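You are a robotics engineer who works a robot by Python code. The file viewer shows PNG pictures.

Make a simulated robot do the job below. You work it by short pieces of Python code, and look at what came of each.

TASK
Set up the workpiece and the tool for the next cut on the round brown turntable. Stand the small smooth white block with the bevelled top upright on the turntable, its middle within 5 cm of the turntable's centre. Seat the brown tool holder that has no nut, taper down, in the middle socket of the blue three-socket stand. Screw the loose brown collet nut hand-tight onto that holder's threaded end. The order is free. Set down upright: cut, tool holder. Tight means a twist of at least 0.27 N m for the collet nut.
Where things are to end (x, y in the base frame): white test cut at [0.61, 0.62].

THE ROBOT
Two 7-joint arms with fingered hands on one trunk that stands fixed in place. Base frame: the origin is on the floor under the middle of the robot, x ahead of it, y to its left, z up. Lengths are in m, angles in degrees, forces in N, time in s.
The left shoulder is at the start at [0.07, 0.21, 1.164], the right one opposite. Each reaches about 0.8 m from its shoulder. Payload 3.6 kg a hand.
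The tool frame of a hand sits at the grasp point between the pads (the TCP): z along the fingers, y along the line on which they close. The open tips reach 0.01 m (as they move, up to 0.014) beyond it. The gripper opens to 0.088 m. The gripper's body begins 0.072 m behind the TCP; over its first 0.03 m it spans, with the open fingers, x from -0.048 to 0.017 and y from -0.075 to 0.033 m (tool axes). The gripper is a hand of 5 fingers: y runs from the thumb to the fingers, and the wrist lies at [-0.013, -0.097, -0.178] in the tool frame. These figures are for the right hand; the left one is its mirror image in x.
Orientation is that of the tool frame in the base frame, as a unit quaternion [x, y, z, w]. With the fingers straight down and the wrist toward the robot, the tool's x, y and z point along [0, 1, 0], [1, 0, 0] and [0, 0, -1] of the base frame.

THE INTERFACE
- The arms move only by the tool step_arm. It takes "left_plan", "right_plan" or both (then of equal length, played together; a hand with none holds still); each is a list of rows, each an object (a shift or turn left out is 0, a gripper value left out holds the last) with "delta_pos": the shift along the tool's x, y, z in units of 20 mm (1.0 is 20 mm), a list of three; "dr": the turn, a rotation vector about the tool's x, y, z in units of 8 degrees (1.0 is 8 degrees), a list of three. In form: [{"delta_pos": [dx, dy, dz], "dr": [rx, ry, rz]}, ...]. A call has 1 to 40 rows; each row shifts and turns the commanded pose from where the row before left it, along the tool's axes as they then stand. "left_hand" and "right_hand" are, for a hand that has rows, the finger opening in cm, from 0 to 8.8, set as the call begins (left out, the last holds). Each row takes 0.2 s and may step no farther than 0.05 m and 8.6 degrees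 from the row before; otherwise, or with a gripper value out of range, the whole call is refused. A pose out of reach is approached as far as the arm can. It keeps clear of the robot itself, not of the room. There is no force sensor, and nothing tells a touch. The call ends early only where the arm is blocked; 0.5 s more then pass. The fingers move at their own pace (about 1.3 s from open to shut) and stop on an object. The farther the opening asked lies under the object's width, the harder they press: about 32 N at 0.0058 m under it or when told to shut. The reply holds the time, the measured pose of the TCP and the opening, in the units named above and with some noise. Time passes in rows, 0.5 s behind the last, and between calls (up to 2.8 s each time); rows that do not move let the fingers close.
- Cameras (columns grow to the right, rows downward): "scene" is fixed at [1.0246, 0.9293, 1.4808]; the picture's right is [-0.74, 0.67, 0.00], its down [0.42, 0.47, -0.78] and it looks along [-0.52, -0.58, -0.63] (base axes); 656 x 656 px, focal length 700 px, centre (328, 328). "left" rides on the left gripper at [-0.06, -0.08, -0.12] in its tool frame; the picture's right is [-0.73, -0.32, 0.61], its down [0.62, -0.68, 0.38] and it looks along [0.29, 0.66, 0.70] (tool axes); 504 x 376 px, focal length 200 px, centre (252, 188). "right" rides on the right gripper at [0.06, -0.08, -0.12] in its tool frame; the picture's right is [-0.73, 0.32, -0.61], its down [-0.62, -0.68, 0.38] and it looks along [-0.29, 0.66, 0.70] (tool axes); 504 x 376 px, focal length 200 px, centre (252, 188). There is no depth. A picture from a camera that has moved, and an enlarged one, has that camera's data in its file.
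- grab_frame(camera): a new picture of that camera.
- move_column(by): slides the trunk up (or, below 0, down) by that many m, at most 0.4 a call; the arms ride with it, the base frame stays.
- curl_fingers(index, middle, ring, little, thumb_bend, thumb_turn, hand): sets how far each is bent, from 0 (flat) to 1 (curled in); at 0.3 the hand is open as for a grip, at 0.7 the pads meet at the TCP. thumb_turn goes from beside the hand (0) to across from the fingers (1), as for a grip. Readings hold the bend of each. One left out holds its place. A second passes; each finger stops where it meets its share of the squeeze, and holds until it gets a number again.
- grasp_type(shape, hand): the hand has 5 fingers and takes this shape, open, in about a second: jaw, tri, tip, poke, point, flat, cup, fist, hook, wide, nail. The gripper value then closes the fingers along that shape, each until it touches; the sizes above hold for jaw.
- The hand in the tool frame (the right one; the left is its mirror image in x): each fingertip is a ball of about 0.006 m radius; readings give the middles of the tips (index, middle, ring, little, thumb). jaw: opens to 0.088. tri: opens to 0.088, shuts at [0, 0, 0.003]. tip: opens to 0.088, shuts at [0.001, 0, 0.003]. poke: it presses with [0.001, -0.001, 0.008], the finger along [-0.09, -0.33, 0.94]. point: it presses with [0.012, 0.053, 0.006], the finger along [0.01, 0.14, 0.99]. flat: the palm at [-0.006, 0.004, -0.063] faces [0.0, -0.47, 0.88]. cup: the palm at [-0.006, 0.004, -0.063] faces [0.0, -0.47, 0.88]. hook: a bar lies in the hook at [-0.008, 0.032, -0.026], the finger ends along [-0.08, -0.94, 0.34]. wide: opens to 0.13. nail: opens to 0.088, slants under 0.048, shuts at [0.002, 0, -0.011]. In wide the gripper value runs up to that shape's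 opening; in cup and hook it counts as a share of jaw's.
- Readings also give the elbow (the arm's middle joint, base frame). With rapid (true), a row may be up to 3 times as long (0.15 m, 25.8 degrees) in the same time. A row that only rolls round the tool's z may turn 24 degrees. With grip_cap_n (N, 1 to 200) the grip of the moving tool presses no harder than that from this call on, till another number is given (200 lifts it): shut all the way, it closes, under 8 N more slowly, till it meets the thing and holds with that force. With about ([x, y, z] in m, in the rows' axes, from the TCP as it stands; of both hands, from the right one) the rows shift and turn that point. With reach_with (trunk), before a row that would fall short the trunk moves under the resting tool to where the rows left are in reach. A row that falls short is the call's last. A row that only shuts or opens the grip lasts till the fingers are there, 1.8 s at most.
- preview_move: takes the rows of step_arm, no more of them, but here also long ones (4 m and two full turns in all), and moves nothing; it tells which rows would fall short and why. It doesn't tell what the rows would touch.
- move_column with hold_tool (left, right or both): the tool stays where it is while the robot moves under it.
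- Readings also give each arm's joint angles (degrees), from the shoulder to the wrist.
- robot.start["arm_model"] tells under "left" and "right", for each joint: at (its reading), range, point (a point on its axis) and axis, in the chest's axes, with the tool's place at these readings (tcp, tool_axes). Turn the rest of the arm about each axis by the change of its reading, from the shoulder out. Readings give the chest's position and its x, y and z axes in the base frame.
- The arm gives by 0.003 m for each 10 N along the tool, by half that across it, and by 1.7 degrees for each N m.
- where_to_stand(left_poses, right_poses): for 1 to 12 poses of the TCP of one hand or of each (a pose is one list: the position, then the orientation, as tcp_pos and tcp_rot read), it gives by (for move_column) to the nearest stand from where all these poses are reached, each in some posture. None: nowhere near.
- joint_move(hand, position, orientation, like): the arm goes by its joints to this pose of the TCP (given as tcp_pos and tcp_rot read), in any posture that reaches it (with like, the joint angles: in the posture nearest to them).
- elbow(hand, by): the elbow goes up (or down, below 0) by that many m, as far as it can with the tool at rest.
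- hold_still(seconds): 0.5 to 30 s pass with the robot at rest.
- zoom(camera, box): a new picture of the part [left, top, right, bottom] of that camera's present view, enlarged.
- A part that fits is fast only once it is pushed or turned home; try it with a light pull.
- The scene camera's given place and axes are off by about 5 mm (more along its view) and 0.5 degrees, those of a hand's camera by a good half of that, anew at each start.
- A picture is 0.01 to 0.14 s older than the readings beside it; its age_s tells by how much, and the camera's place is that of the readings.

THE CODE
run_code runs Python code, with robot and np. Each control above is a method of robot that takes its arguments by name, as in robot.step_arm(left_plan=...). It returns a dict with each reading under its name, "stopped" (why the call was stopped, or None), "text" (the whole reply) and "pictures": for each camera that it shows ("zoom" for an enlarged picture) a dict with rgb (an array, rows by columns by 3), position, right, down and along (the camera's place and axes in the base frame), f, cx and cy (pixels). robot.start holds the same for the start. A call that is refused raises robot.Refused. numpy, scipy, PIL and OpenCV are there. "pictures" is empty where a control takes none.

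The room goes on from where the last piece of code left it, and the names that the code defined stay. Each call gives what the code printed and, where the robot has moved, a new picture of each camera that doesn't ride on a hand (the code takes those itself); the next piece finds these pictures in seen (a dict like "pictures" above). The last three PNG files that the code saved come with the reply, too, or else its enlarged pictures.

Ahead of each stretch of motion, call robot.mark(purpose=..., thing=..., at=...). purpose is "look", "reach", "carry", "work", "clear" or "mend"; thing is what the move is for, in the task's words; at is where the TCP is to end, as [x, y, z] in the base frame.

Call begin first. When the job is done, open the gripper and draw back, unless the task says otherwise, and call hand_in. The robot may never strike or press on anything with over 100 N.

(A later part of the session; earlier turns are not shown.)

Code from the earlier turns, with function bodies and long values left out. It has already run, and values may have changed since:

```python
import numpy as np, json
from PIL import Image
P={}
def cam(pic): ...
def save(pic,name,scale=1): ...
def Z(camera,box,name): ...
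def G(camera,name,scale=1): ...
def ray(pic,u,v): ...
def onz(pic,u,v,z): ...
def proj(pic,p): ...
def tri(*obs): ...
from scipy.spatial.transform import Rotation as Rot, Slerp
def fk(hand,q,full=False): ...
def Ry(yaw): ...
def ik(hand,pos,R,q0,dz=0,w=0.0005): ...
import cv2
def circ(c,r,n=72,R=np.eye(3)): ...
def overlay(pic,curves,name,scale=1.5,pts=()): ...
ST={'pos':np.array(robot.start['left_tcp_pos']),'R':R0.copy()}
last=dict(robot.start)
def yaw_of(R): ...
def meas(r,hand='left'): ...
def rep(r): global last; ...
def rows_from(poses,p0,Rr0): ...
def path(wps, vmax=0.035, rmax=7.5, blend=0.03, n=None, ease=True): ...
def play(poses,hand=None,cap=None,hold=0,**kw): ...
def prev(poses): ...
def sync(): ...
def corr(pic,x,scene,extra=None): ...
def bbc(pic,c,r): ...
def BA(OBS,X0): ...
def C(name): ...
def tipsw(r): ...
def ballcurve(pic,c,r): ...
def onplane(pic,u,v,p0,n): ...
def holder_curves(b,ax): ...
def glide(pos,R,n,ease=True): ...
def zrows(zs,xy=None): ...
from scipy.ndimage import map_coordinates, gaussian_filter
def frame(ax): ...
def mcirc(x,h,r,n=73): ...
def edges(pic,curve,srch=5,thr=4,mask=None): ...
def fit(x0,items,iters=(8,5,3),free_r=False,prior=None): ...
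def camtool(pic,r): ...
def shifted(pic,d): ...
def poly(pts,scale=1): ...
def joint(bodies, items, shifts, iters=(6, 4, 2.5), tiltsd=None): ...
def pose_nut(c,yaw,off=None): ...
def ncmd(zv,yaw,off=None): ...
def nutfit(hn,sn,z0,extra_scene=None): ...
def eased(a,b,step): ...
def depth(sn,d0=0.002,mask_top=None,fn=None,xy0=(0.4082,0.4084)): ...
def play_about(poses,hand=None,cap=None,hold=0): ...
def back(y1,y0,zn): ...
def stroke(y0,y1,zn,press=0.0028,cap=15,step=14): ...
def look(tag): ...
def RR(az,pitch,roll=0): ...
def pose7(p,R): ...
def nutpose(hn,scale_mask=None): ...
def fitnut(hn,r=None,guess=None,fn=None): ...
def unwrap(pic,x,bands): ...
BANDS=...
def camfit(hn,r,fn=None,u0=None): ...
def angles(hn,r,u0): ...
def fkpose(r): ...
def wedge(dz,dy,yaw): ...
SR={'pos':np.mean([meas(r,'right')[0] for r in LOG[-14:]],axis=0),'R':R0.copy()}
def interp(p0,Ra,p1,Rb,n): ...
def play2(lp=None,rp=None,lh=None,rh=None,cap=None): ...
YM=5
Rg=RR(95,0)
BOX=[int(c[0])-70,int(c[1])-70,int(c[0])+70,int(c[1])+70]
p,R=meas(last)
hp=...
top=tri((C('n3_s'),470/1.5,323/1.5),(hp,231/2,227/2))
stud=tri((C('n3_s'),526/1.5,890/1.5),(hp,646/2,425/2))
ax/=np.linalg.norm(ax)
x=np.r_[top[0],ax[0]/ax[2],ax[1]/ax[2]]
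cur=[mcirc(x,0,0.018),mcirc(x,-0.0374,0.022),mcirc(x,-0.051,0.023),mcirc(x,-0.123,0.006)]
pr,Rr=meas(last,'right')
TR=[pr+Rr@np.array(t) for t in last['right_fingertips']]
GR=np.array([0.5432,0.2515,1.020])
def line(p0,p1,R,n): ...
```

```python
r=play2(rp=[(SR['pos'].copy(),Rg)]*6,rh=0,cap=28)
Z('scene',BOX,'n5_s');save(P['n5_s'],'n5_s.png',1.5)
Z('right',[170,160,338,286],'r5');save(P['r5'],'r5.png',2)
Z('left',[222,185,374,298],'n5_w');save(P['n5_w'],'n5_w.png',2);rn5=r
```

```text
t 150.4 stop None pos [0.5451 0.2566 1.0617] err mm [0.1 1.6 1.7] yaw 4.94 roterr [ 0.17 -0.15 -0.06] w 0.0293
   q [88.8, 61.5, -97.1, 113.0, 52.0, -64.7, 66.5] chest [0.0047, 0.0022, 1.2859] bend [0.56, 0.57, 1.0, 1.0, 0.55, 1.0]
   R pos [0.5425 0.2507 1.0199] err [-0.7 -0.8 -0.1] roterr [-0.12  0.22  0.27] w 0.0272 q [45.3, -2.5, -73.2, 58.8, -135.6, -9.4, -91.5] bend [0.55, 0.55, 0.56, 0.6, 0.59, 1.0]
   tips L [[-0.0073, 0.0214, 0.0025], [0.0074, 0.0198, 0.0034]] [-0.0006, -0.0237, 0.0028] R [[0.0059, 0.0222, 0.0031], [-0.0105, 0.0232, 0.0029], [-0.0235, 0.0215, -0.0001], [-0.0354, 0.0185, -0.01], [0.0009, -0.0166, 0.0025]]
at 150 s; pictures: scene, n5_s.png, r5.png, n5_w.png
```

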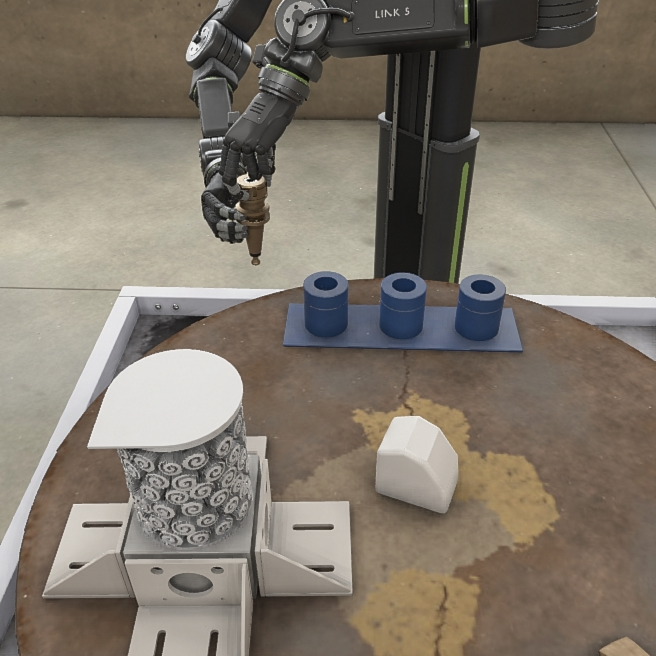

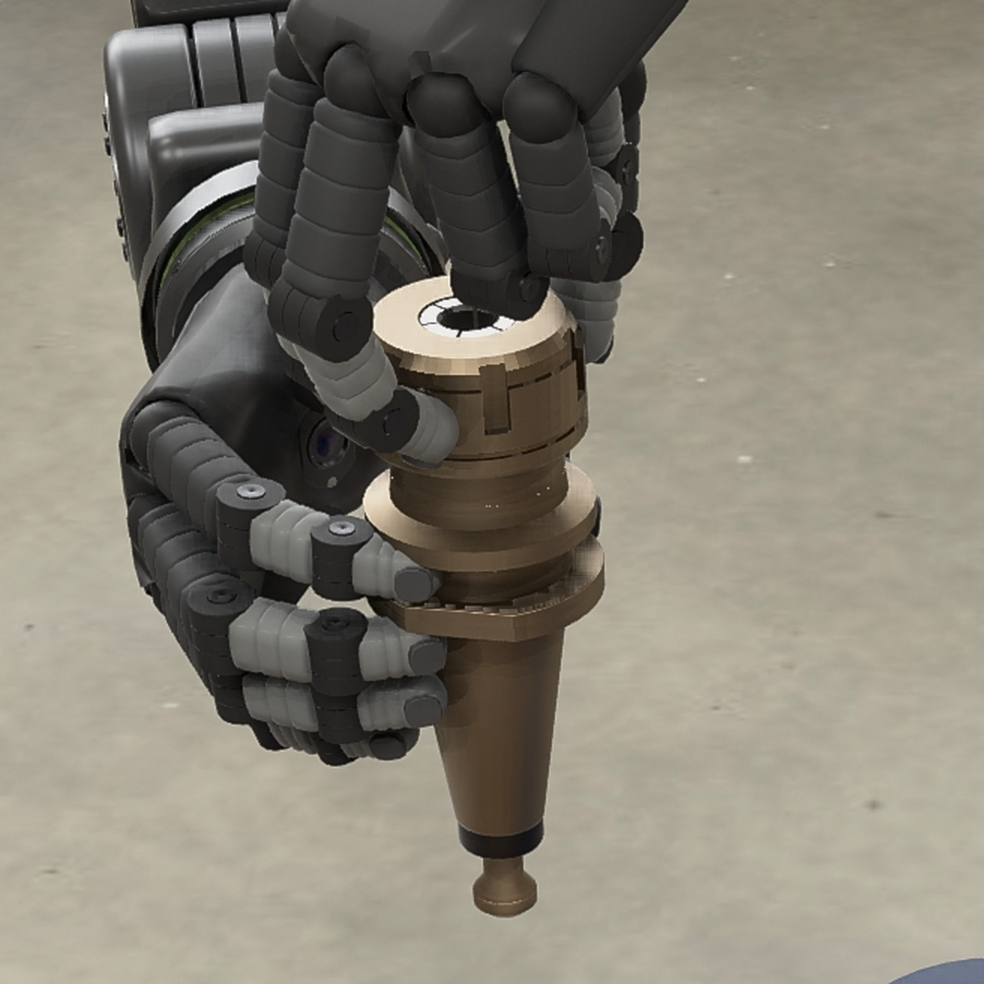

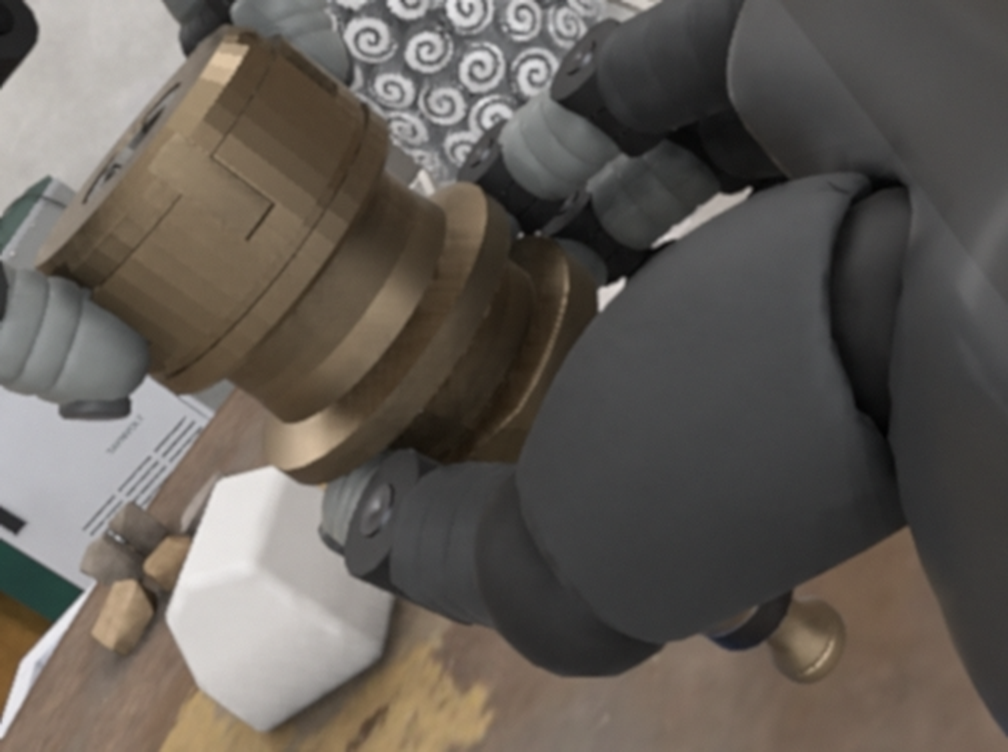

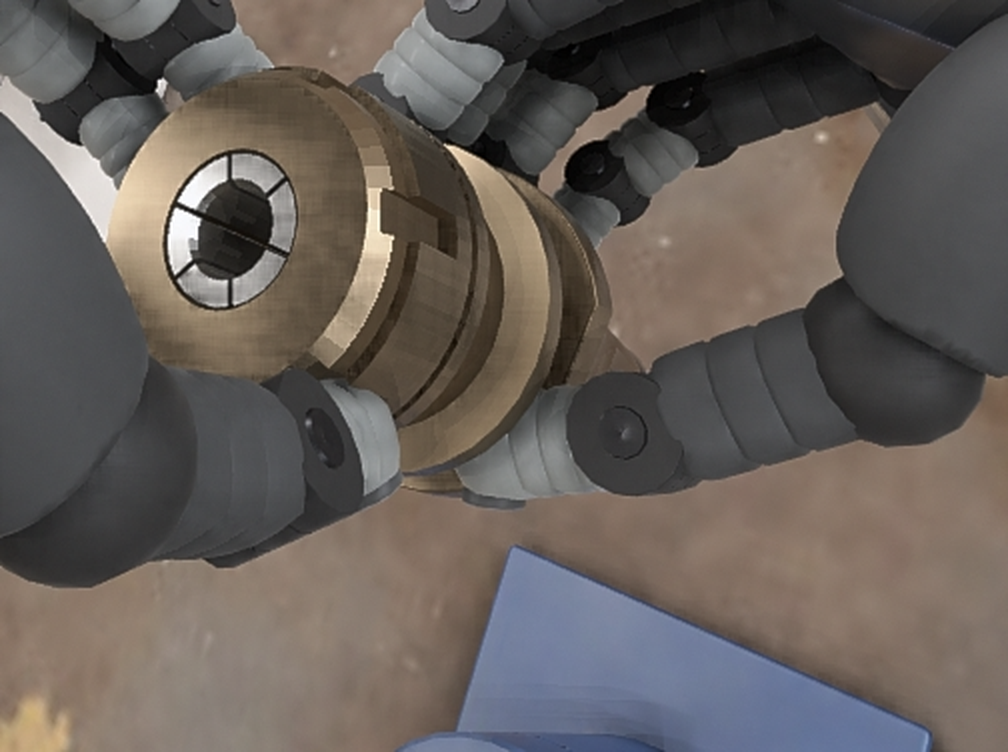

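```python
robot.mark(purpose='work',thing='collet nut',at=[float(v) for v in ST['pos']])
NO2=np.array([-0.003,-0.002,-0.005])
CN=ST['pos']+ST['R']@NO2
def tw(y): return (CN-Ry(y)@NO2,Ry(y))
r=play2(lp=[tw(YM)]*3+[tw(YM-a) for a in (2,6,10,14,16)],lh=0,cap=30)
def look2(tag):
    Z('scene',BOX,tag+'_s');save(P[tag+'_s'],tag+'_s.png',1.5)
    Z('right',[170,160,338,286],tag+'_r');save(P[tag+'_r'],tag+'_r.png',2)
    Z('left',[222,185,374,298],tag+'_w');save(P[tag+'_w'],tag+'_w.png',2)
look2('n6');rn6=r
```

```text
t 152.8 stop None pos [0.5459 0.2546 1.0623] err mm [0.1 0.2 2.3] yaw -10.39 roterr [ 0.22 -0.27  0.61] w 0.0241
   q [89.8, 64.1, -98.2, 110.9, 60.1, -54.1, 47.0] chest [0.0046, 0.0022, 1.2862] bend [0.55, 0.59, 1.0, 1.0, 0.55, 0.98]
   R pos [0.5429 0.2492 1.0179] err [-0.3 -2.3 -2.1] roterr [-0.06  0.05 -0.36] w 0.0249 q [44.5, -2.6, -72.1, 59.0, -135.8, -9.1, -92.6] bend [0.57, 0.56, 0.57, 0.6, 0.59, 1.0]
   tips L [[-0.007, 0.0221, 0.0033], [0.0077, 0.0178, 0.0024]] [-0.0033, -0.0235, 0.0027] R [[0.0061, 0.0208, 0.0034], [-0.0098, 0.0223, 0.0024], [-0.0224, 0.0207, -0.0002], [-0.0354, 0.0185, -0.01], [0.0015, -0.0177, 0.002]]
at 153 s; pictures: scene, n6_s.png, n6_r.png, n6_w.png
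```

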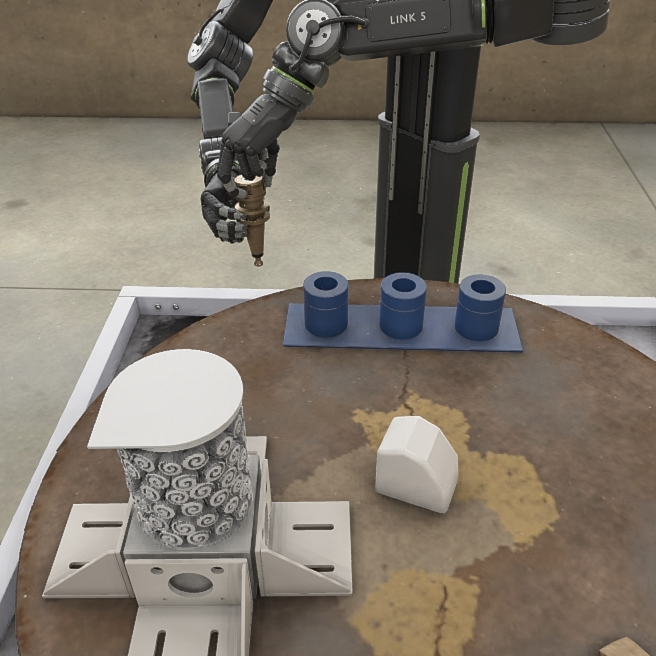

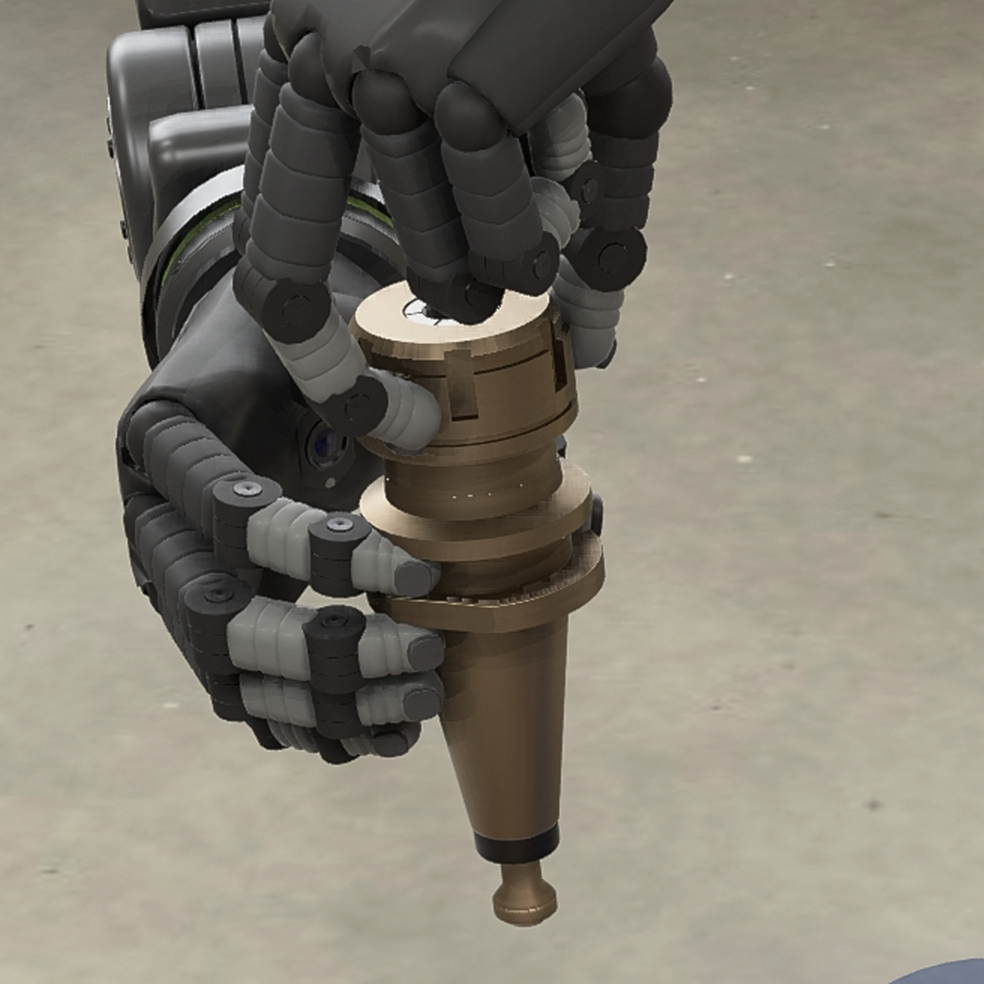

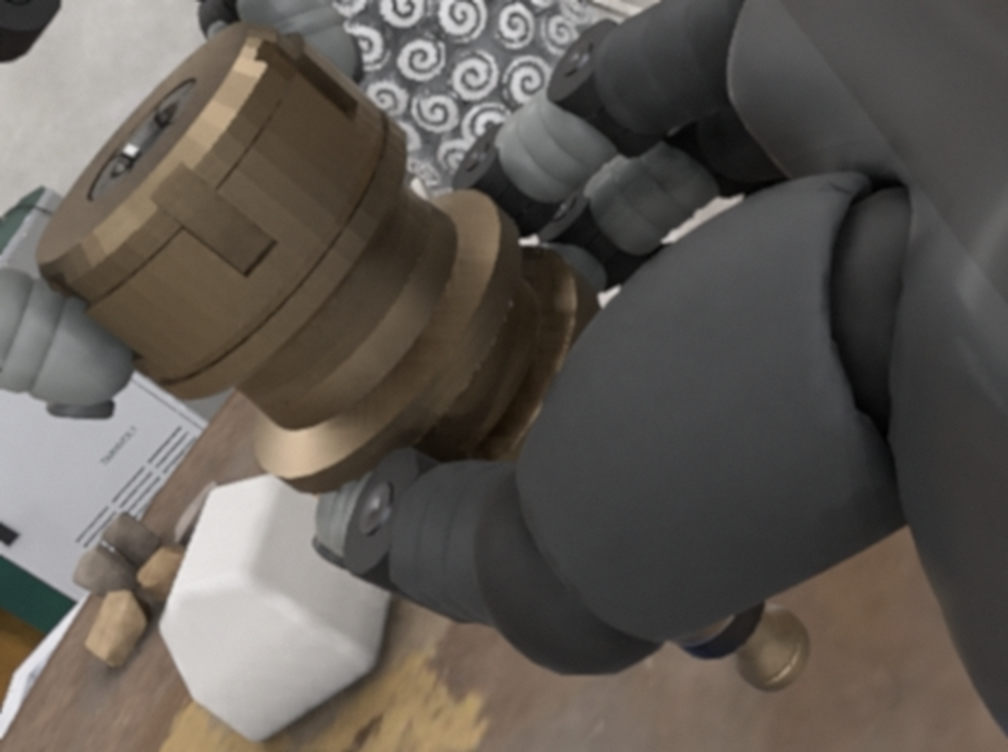

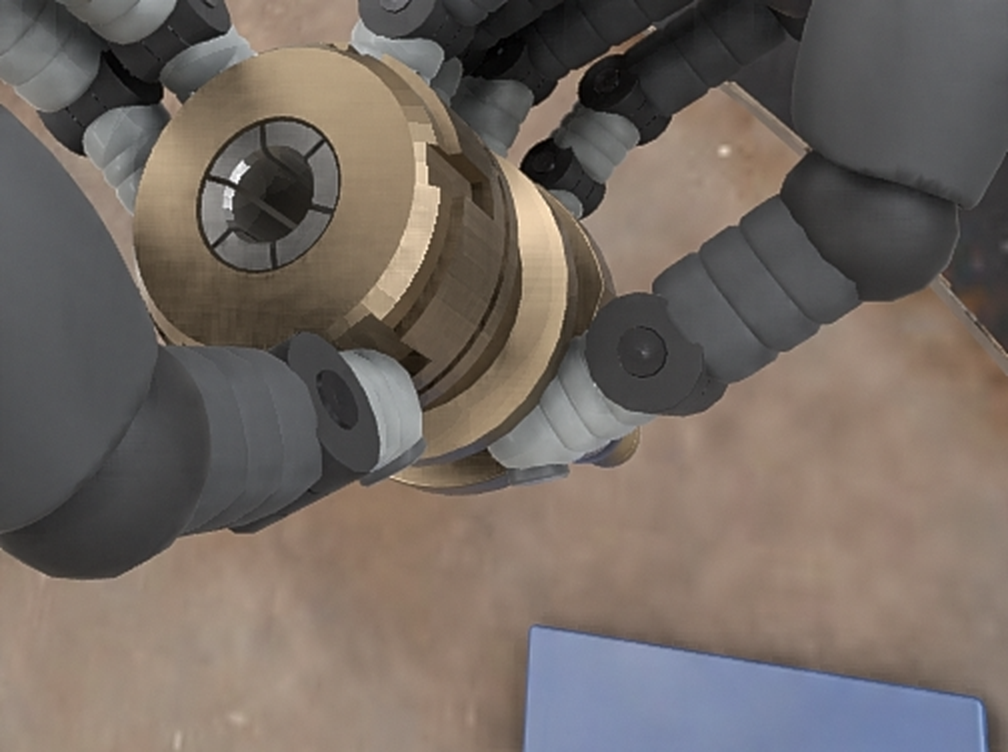

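```python
def unwrap2(pic,x,bands):
    Rm=frame([x[3],x[4],1]);a=np.radians(np.arange(0,360,0.25));rowsl=[]
    for (h0,r0),(h1,r1),n in bands:
        for t in np.linspace(0,1,n):
            h=h0+(h1-h0)*t;r=r0+(r1-r0)*t
            pts=x[:3]+np.c_[r*np.cos(a),r*np.sin(a),h+0*a]@Rm.T;uv=proj(pic,pts)
            rowsl.append(np.stack([map_coordinates(pic['rgb'][...,c].astype(float),[uv[:,1]-0.5,uv[:,0]-0.5],order=1) for c in range(3)],-1))
        rowsl+=[np.zeros((len(a),3))+255]*2
    im=np.ascontiguousarray(np.clip(np.array(rowsl)*1.3,0,255).astype(np.uint8))
    for d in range(0,360,10):
        cv2.line(im,(d*4,0),(d*4,8),(255,0,0),1)
        if d%20==0: cv2.putText(im,str(d),(d*4+2,18),0,0.4,(255,255,0),1)
    return im
def slits(pic,x):
    Rm=frame([x[3],x[4],1]);a=np.radians(np.arange(0,360,0.25));g=pic['rgb'].astype(float).mean(2);v=0
    for r in np.linspace(0.0064,0.008,9):
        uv=proj(pic,x[:3]+np.c_[r*np.cos(a),r*np.sin(a),-0.0005+0*a]@Rm.T);v=v+map_coordinates(g,[uv[:,1]-0.5,uv[:,0]-0.5],order=1)
    from scipy.ndimage import gaussian_filter1d as gf
    d=gf(v,6,mode='wrap')/gf(v,50,mode='wrap');f=d.reshape(6,240).mean(0);k=f.argmin()
    out=[]
    for j in range(6):
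        idx=(k+240*j+np.arange(-28,29))%1440;out.append((k+240*j+np.argmin(d[idx])-28)/4-60*j)
    return np.array(out)
def fitfree(hn,r,top,stud,fn=None):
    p,R=meas(r);pic=shifted(C(hn),p+R@np.array([-0.0601,-0.0796,-0.1199])-P[hn]['position'])
    u,v=top;c=onz(pic,u,v,p[2]+0.004)
    o,d=ray(pic,*stud);ts=np.linspace(0.15,0.35,2001);q=o+ts[:,None]*d;s=q[np.argmin(np.abs(np.linalg.norm(q-c,axis=1)-0.1255))]
    ax=c-s;x0=np.r_[c,ax[:2]/ax[2]]
    its=[(pic,0,0.018,lambda uu,vv:vv<v+45 and uu>u-62),(pic,-0.0003,0.0091,None),(pic,-0.0374,0.022,lambda uu,vv:uu>255 and vv<190)]
    x,_,n,e=fit(x0,its,iters=(5,3,2),prior=(x0,np.array([0.005,0.005,0.003,0.004,0.004])))
    print(hn,'nut in tool',np.round(R.T@(x[:3]-p)*1000,1),'tilt',np.round(np.degrees(x[3:]),1),n,round(e,2),'slits',slits(pic,x),slits(pic,x).mean())
    if fn: overlay(pic,[mcirc(x,it[1],it[2]) for it in its],fn,2)
    return unwrap2(pic,x,BANDS[:3]),x
Ua,xa=fitfree('n5_w',rn5,(115.5,114.5),(322,207))
Ub,xb=fitfree('n6_w',rn6,(134.5,97),(310,216),'o1')
Image.fromarray(np.vstack([Ua,Ub])[:,640:1140]).resize((1500,786),Image.LANCZOS).save('o2.png')
```

```text
n5_w nut in tool [-4.5 -2.2 -4.2] tilt [-1.2 -0.3] [40, 70, 14] 0.75 slits [40.   39.25 39.   39.25 39.   40.  ] 39.416666666666664
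n6_w nut in tool [-10.8  -1.1  -3. ] tilt [-1.6 -6. ] [41, 69, 17] 0.47 slits [31.75 30.   28.75 28.75 30.5  32.  ] 30.291666666666668
at 153 s; pictures: o1.png, o2.png
```

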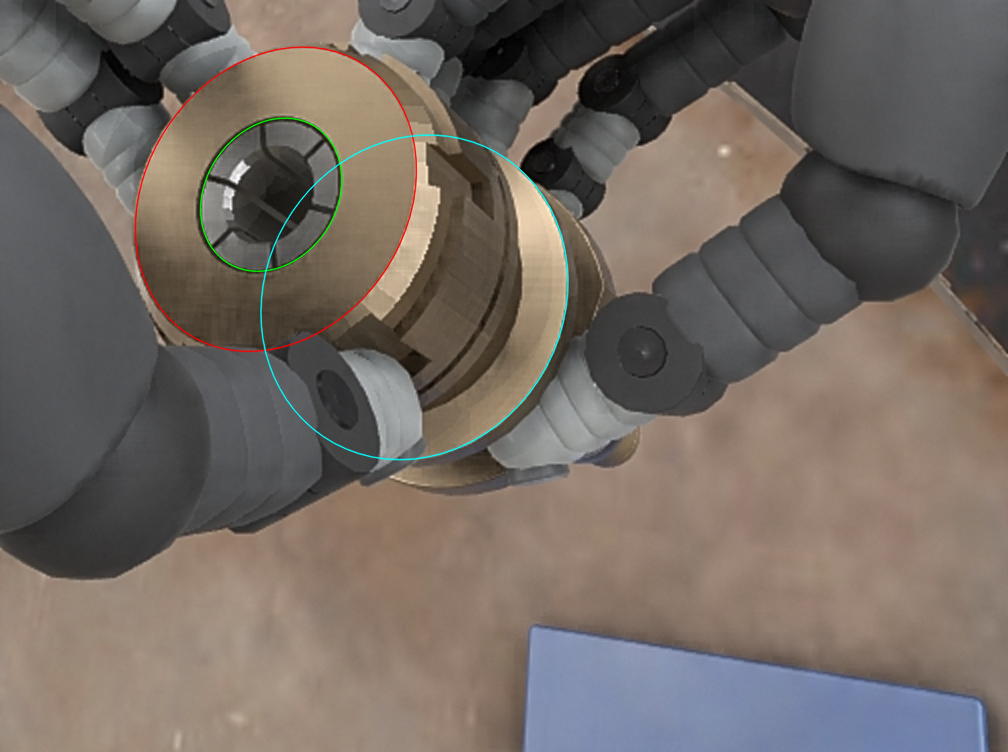

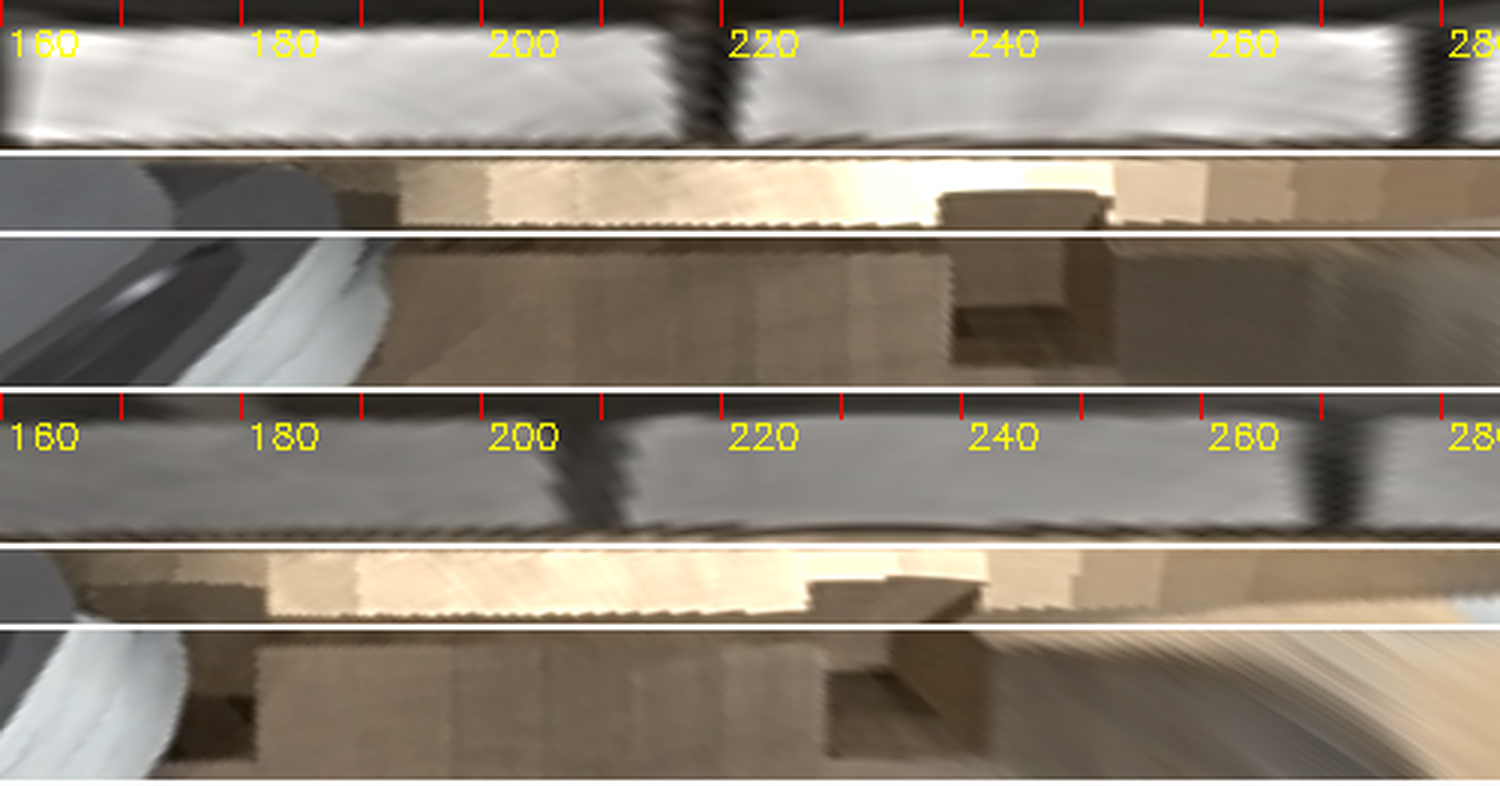

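```python
r=play2(lp=[(ST['pos'].copy(),ST['R'].copy())],lh=6.6)
look2('n7');rn7=r
```

```text
t 154.5 stop None pos [0.5453 0.2547 1.0591] err mm [-0.5  0.3 -0.9] yaw -10.71 roterr [0.   0.   0.29] w 0.0629
   q [89.7, 64.0, -98.2, 110.7, 60.5, -53.7, 46.4] chest [0.0046, 0.0022, 1.2862] bend [0.4, 0.4, 0.95, 0.97, 0.42, 0.99]
   R pos [0.5429 0.2504 1.0187] err [-0.3 -1.1 -1.3] roterr [-0.06  0.05  0.1 ] w 0.0263 q [45.3, -2.6, -73.2, 58.6, -135.6, -9.6, -91.6] bend [0.55, 0.54, 0.55, 0.6, 0.6, 1.0]
   tips L [[-0.0066, 0.0387, 0.003], [0.0072, 0.0392, 0.0029]] [0.0003, -0.0396, 0.002] R [[0.0046, 0.0217, 0.0026], [-0.0104, 0.0242, 0.0044], [-0.0213, 0.0228, 0.0003], [-0.0354, 0.0185, -0.01], [-0.0016, -0.0166, 0.0021]]
at 155 s; pictures: scene, n7_s.png, n7_r.png, n7_w.png
```

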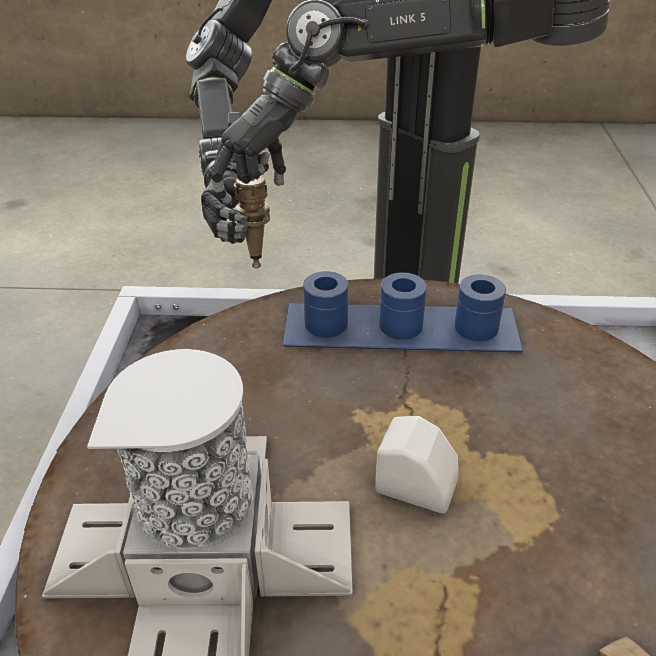

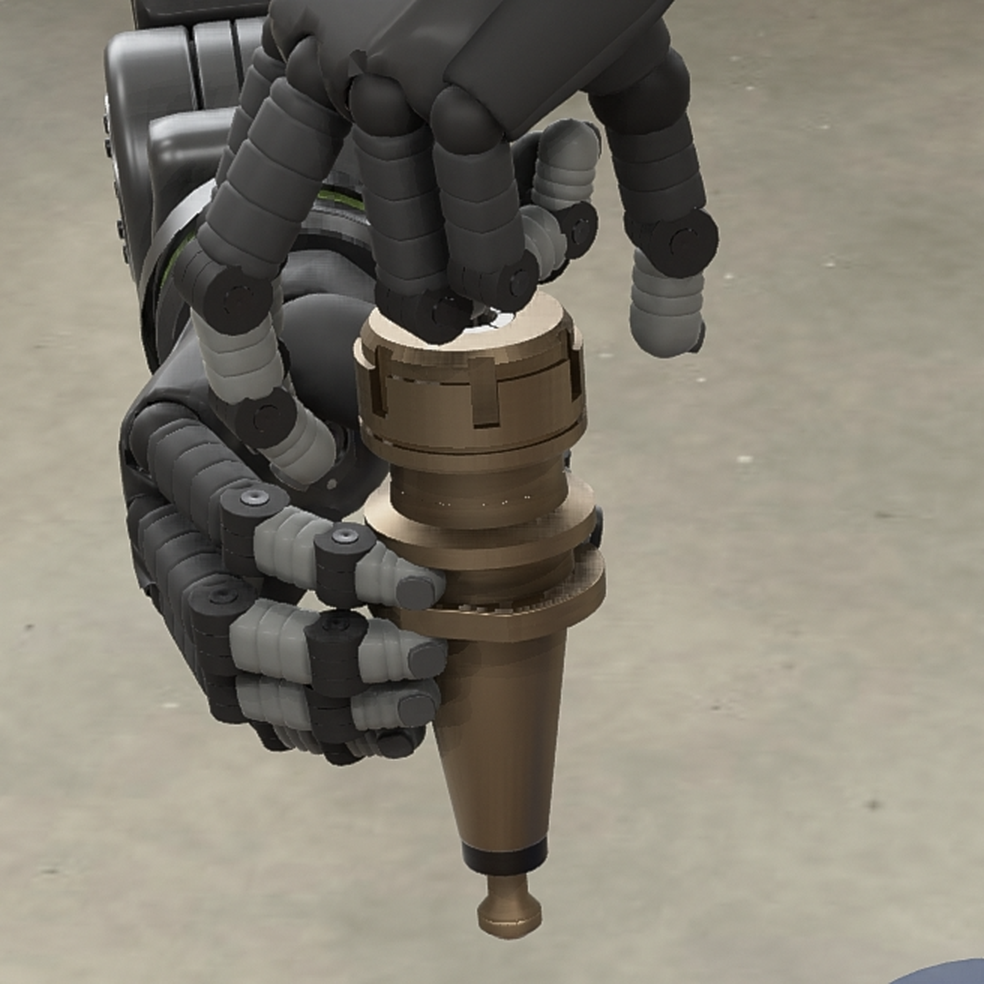

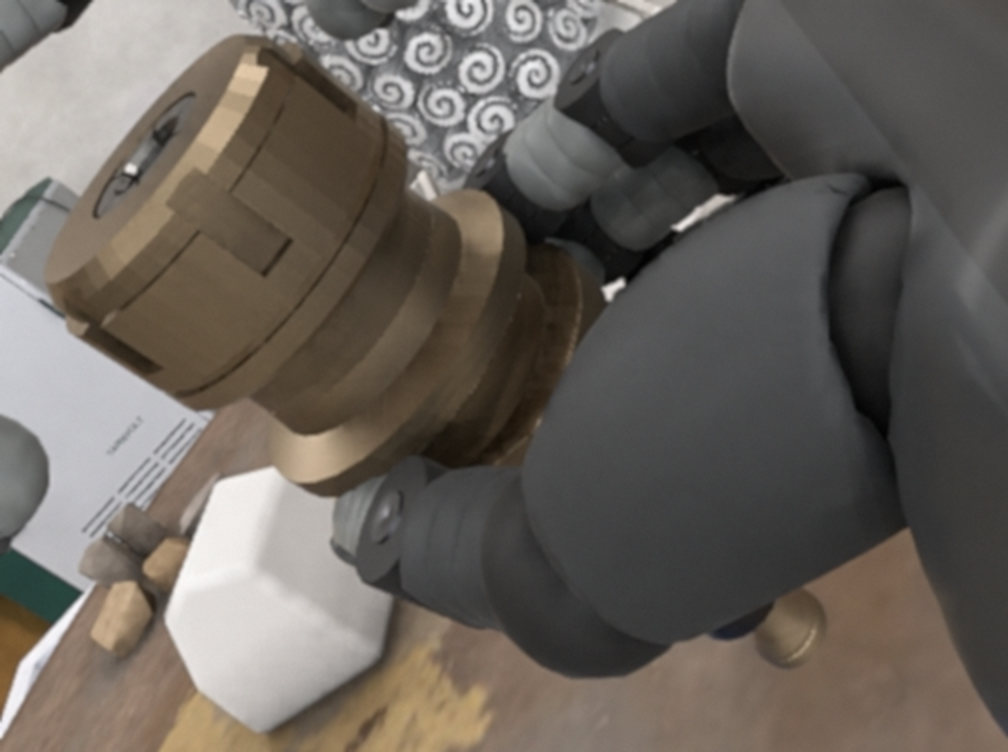

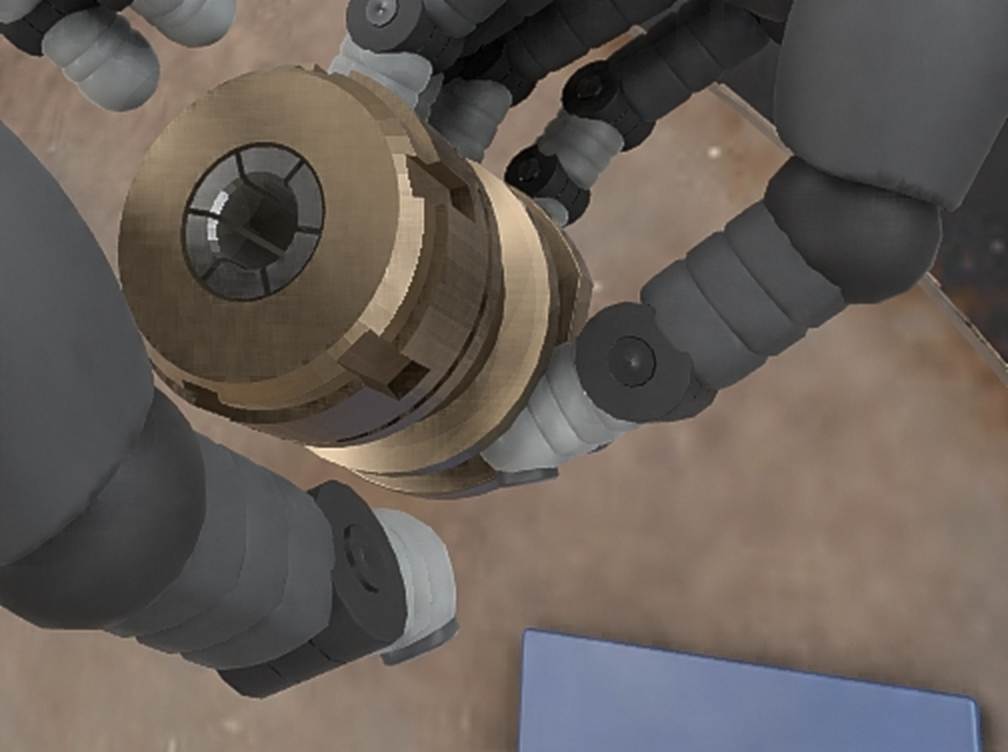

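```python
Uc,xc=fitfree('n7_w',rn7,(127,110.5),(301,212),'o1')
p,R=meas(rn7)
hp=shifted(C('n7_w'),p+R@np.array([-0.0601,-0.0796,-0.1199])-P['n7_w']['position'])
print(tri((C('n7_s'),466/1.5,314/1.5),(hp,127,110.5)))
print(xc)
G('right','rfull7')
def patchshift(a,b,box):
    x0,y0,x1,y1=box;A=P[a]['rgb'][y0:y1,x0:x1].astype(np.float32).mean(2);B=P[b]['rgb'][y0-12 if y0>12 else 0:y1+12,max(x0-12,0):x1+12].astype(np.float32).mean(2)
    A=cv2.resize(A,None,fx=4,fy=4,interpolation=cv2.INTER_CUBIC);B=cv2.resize(B,None,fx=4,fy=4,interpolation=cv2.INTER_CUBIC)
    m=cv2.matchTemplate(B,A,cv2.TM_CCOEFF_NORMED);_,mx,_,loc=cv2.minMaxLoc(m)
    return np.array([loc[0]/4-(x0-max(x0-12,0)),loc[1]/4-(12 if y0>12 else y0)]),round(mx,2)
pr,Rr=meas(rn7,'right')
for nm,box,dist in [('poster',(45,205,80,235),2.0),('block',(95,270,150,350),0.55),('roses',(215,14,265,48),0.5)]:
    uv=np.array([(box[0]+box[2])/2,(box[1]+box[3])/2]);o,d=ray(P['n7_r'],*uv);X=o+d*dist
    Rz=Rot.from_euler('z',1,degrees=True).as_matrix()   # hand turned -1 deg = world turned +1 deg
    per=proj(P['n7_r'],pr+Rz@(X-pr))-proj(P['n7_r'],X)
    print(nm,'per -1deg',np.round(per,1),'n6',patchshift('n7_r','n6_r',box),'n5',patchshift('n7_r','n5_r',box))
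Image.fromarray(np.vstack([Ua,Ub,Uc])[:,640:1140]).resize((1500,1179),Image.LANCZOS).save('o2.png')
```

```text
n7_w nut in tool [-7.7 -2.7 -3.8] tilt [-4.  -4.7] [37, 72, 14] 0.31 slits [35.75 35.5  36.   36.75 37.   36.75] 36.291666666666664
(array([0.5415, 0.2468, 1.0632]), [np.float64(0.0008740648774882439), np.float64(0.0008740648774882574)])
[ 0.5413  0.2477  1.0629 -0.0702 -0.0827]
Traceback (most recent call last):
  File "code81", line 18, in <module>
    print(nm,'per -1deg',np.round(per,1),'n6',patchshift('n7_r','n6_r',box),'n5',patchshift('n7_r','n5_r',box))
                                                                                 ~~~~~~~~~~^^^^^^^^^^^^^^^^^^^
  File "code81", line 9, in patchshift
    x0,y0,x1,y1=box;A=P[a]['rgb'][y0:y1,x0:x1].astype(np.float32).mean(2);B=P[b]['rgb'][y0-12 if y0>12 else 0:y1+12,max(x0-12,0):x1+12].astype(np.float32).mean(2)
                                                                            ~^^^
KeyError: 'n5_r'
at 155 s; pictures: o1.png, rfull7.png
```

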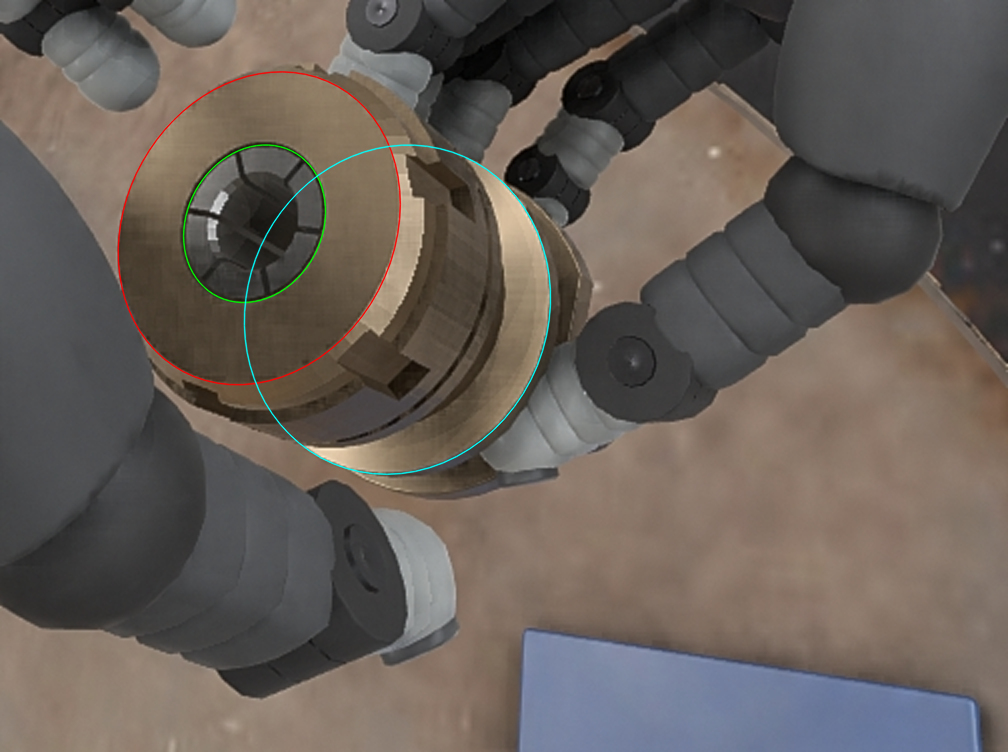

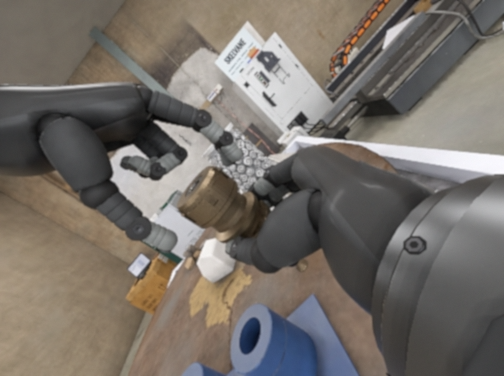

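```python
def give(a,b):
    for nm,box,dist in [('poster',(45,205,80,235),2.0),('block',(95,270,150,350),0.55),('roses',(215,14,265,48),0.5)]:
        uv=np.array([(box[0]+box[2])/2,(box[1]+box[3])/2]);o,d=ray(P[a],*uv);X=o+d*dist
        Rz=Rot.from_euler('z',1,degrees=True).as_matrix()
        per=proj(P[a],pr+Rz@(X-pr))-proj(P[a],X)
        s,q=patchshift(a,b,box)
        print(nm,'per -1deg',np.round(per,1),'shift',s,q,'deg',round(s@per/(per@per),2))
give('n7_r','n6_r');give('n7_r','r5')
Image.fromarray(np.vstack([Ua,Ub,Uc])[:,640:1140]).resize((1500,1179),Image.LANCZOS).save('o2.png')
Z('right',[200,15,340,120],'rp7')
```

```text
poster per -1deg [-6.4  8.7] shift [-3.25  5.  ] 0.95 deg 0.55
block per -1deg [-4.3  7.3] shift [-2.5  4. ] 0.98 deg 0.56
roses per -1deg [-4.9  5.3] shift [-3.25  3.25] 0.95 deg 0.63
poster per -1deg [-6.4  8.7] shift [-5.75  5.75] 0.76 deg 0.74
block per -1deg [-4.3  7.3] shift [ 0.75 -1.  ] 0.99 deg -0.15
roses per -1deg [-4.9  5.3] shift [ 0.25 -0.5 ] 0.95 deg -0.07
at 155 s; pictures: o2.png, rp7.png
```

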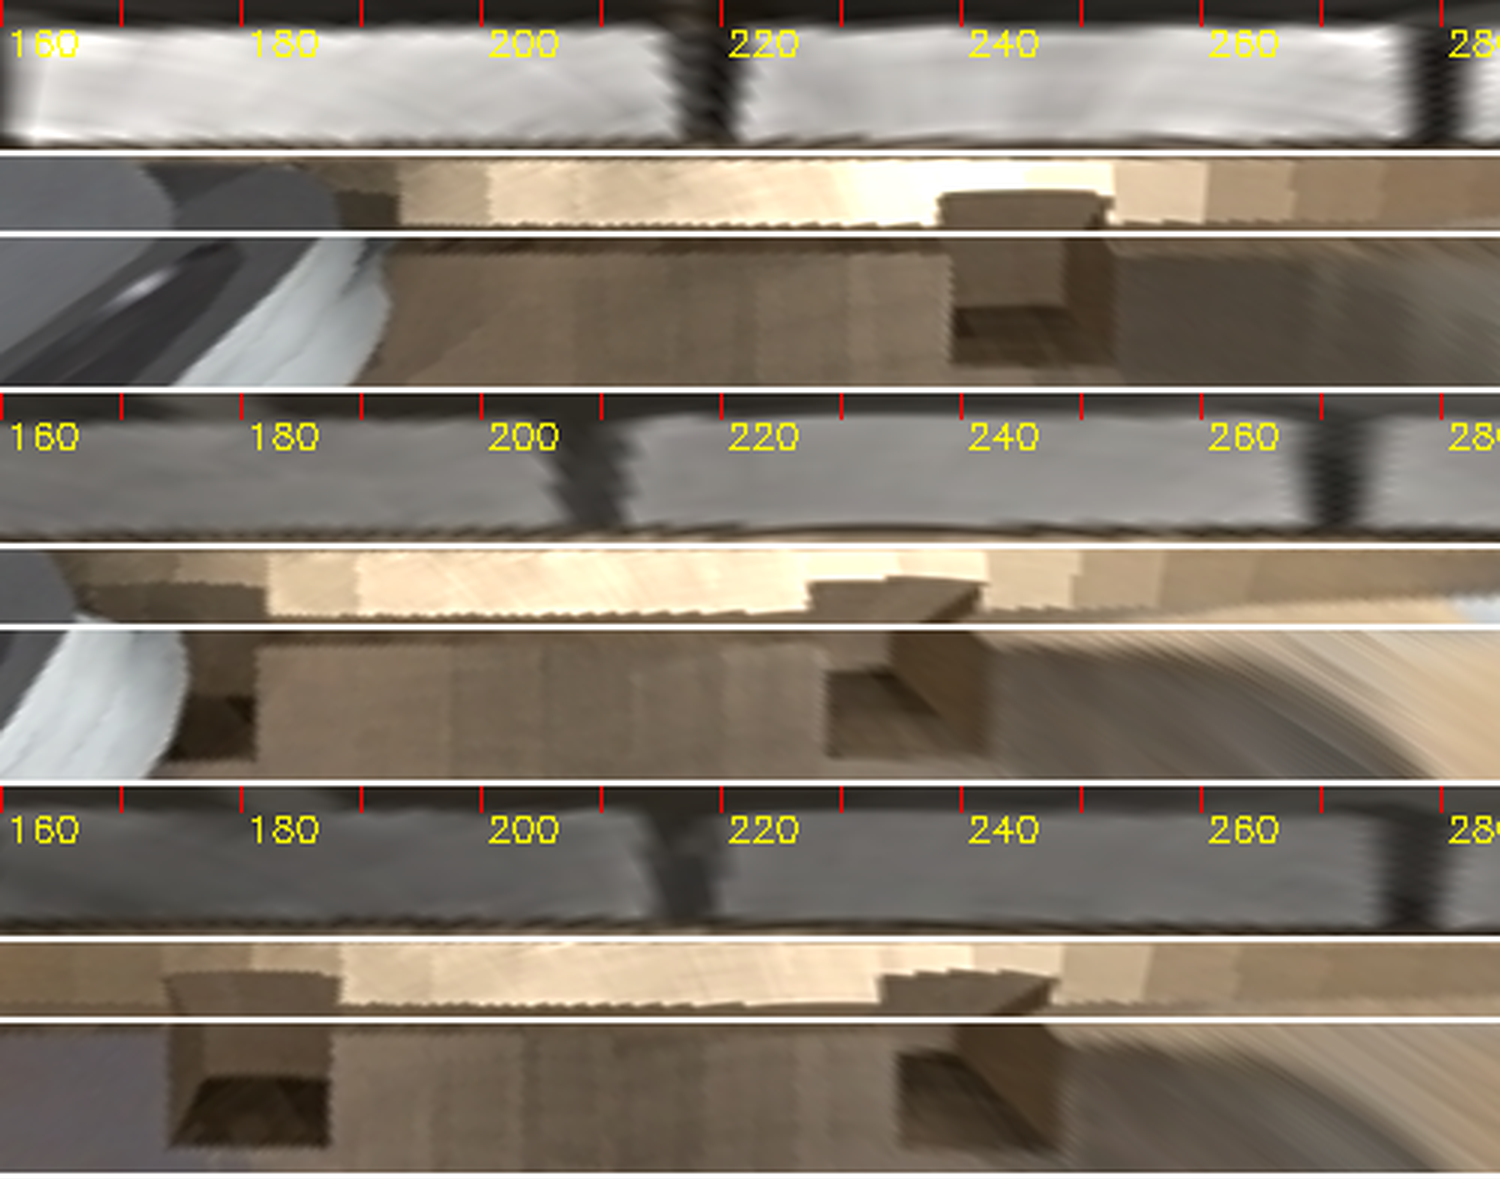

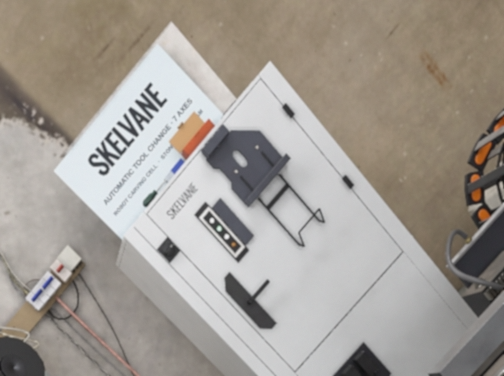

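```python
axh=np.array([xc[3],xc[4],1]);axh/=np.linalg.norm(axh)
groove=xc[:3]-0.046*axh
Rc=Rot.from_rotvec(np.cross(axh,[0,0,1])*0.9).as_matrix()
topn=groove+Rc@axh*0.046
Rg2=Rc@SR['R'];GR2=groove+Rc@(SR['pos']-groove)
NO2=np.array([0.0,-0.0022,-0.008])
CN=topn+(ST['pos']-meas(rn7)[0])
print(groove,topn,GR2,tw(YM)[0])
lp=interp(ST['pos'],ST['R'],*tw(YM),4);rp=interp(SR['pos'],SR['R'],GR2,Rg2,4)
print(robot.preview_move(left_plan=rows_from(lp+[tw(-25)],ST['pos'],ST['R']),right_plan=rows_from(rp+[rp[-1]],SR['pos'],SR['R']))['text'][:200])
r=play2(lp,rp)
look2('n8');rn8=r
Z('right',[200,15,340,120],'rp8')
Ud,xd=fitfree('n8_w',rn8,(93,118),(320,208),'o1')
```

```text
[0.5445 0.2515 1.0172] [0.5441 0.2511 1.0632] [0.5434 0.2517 1.0201] [0.5468 0.251  1.0561]
every row is in reach
left fingertips at the last pose, as now bent (base frame): [[0.578, 0.227, 1.053], [0.584, 0.24, 1.053], [0.549, 0.271, 1.103], [0.552, 0.281, 1.109], [0.509, 0.267, 1.054]]
rig
t 156.0 stop None pos [0.5467 0.2505 1.0564] err mm [-0.1 -0.5  0.3] yaw 4.94 roterr [-0.08 -0.08 -0.06] w 0.0629
   q [91.0, 60.5, -100.1, 112.8, 52.1, -63.7, 68.4] chest [0.0042, 0.0024, 1.2842] bend [0.4, 0.4, 0.95, 0.96, 0.42, 0.99]
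   R pos [0.5394 0.25   1.0193] err [-4.  -1.7 -0.8] roterr [0.18 0.13 0.27] w 0.0257 q [43.3, -1.8, -67.8, 64.1, -136.4, 1.5, -93.9] bend [0.55, 0.54, 0.56, 0.6, 0.59, 1.0]
   tips L [[-0.0066, 0.0387, 0.003], [0.0072, 0.0392, 0.0029]] [0.0003, -0.0396, 0.002] R [[0.0046, 0.0217, 0.0026], [-0.0105, 0.024, 0.0029], [-0.0226, 0.0208, 0.0], [-0.0354, 0.0185, -0.01], [0.0007, -0.016, 0.0021]]
n8_w nut in tool [ 1.1  1.3 -3.8] tilt [0.7 7. ] [26, 42, 4] 0.58 slits [47.   42.   41.75 50.25 55.5  51.  ] 47.916666666666664
at 156 s; pictures: scene, n8_w.png, rp8.png, o1.png
```

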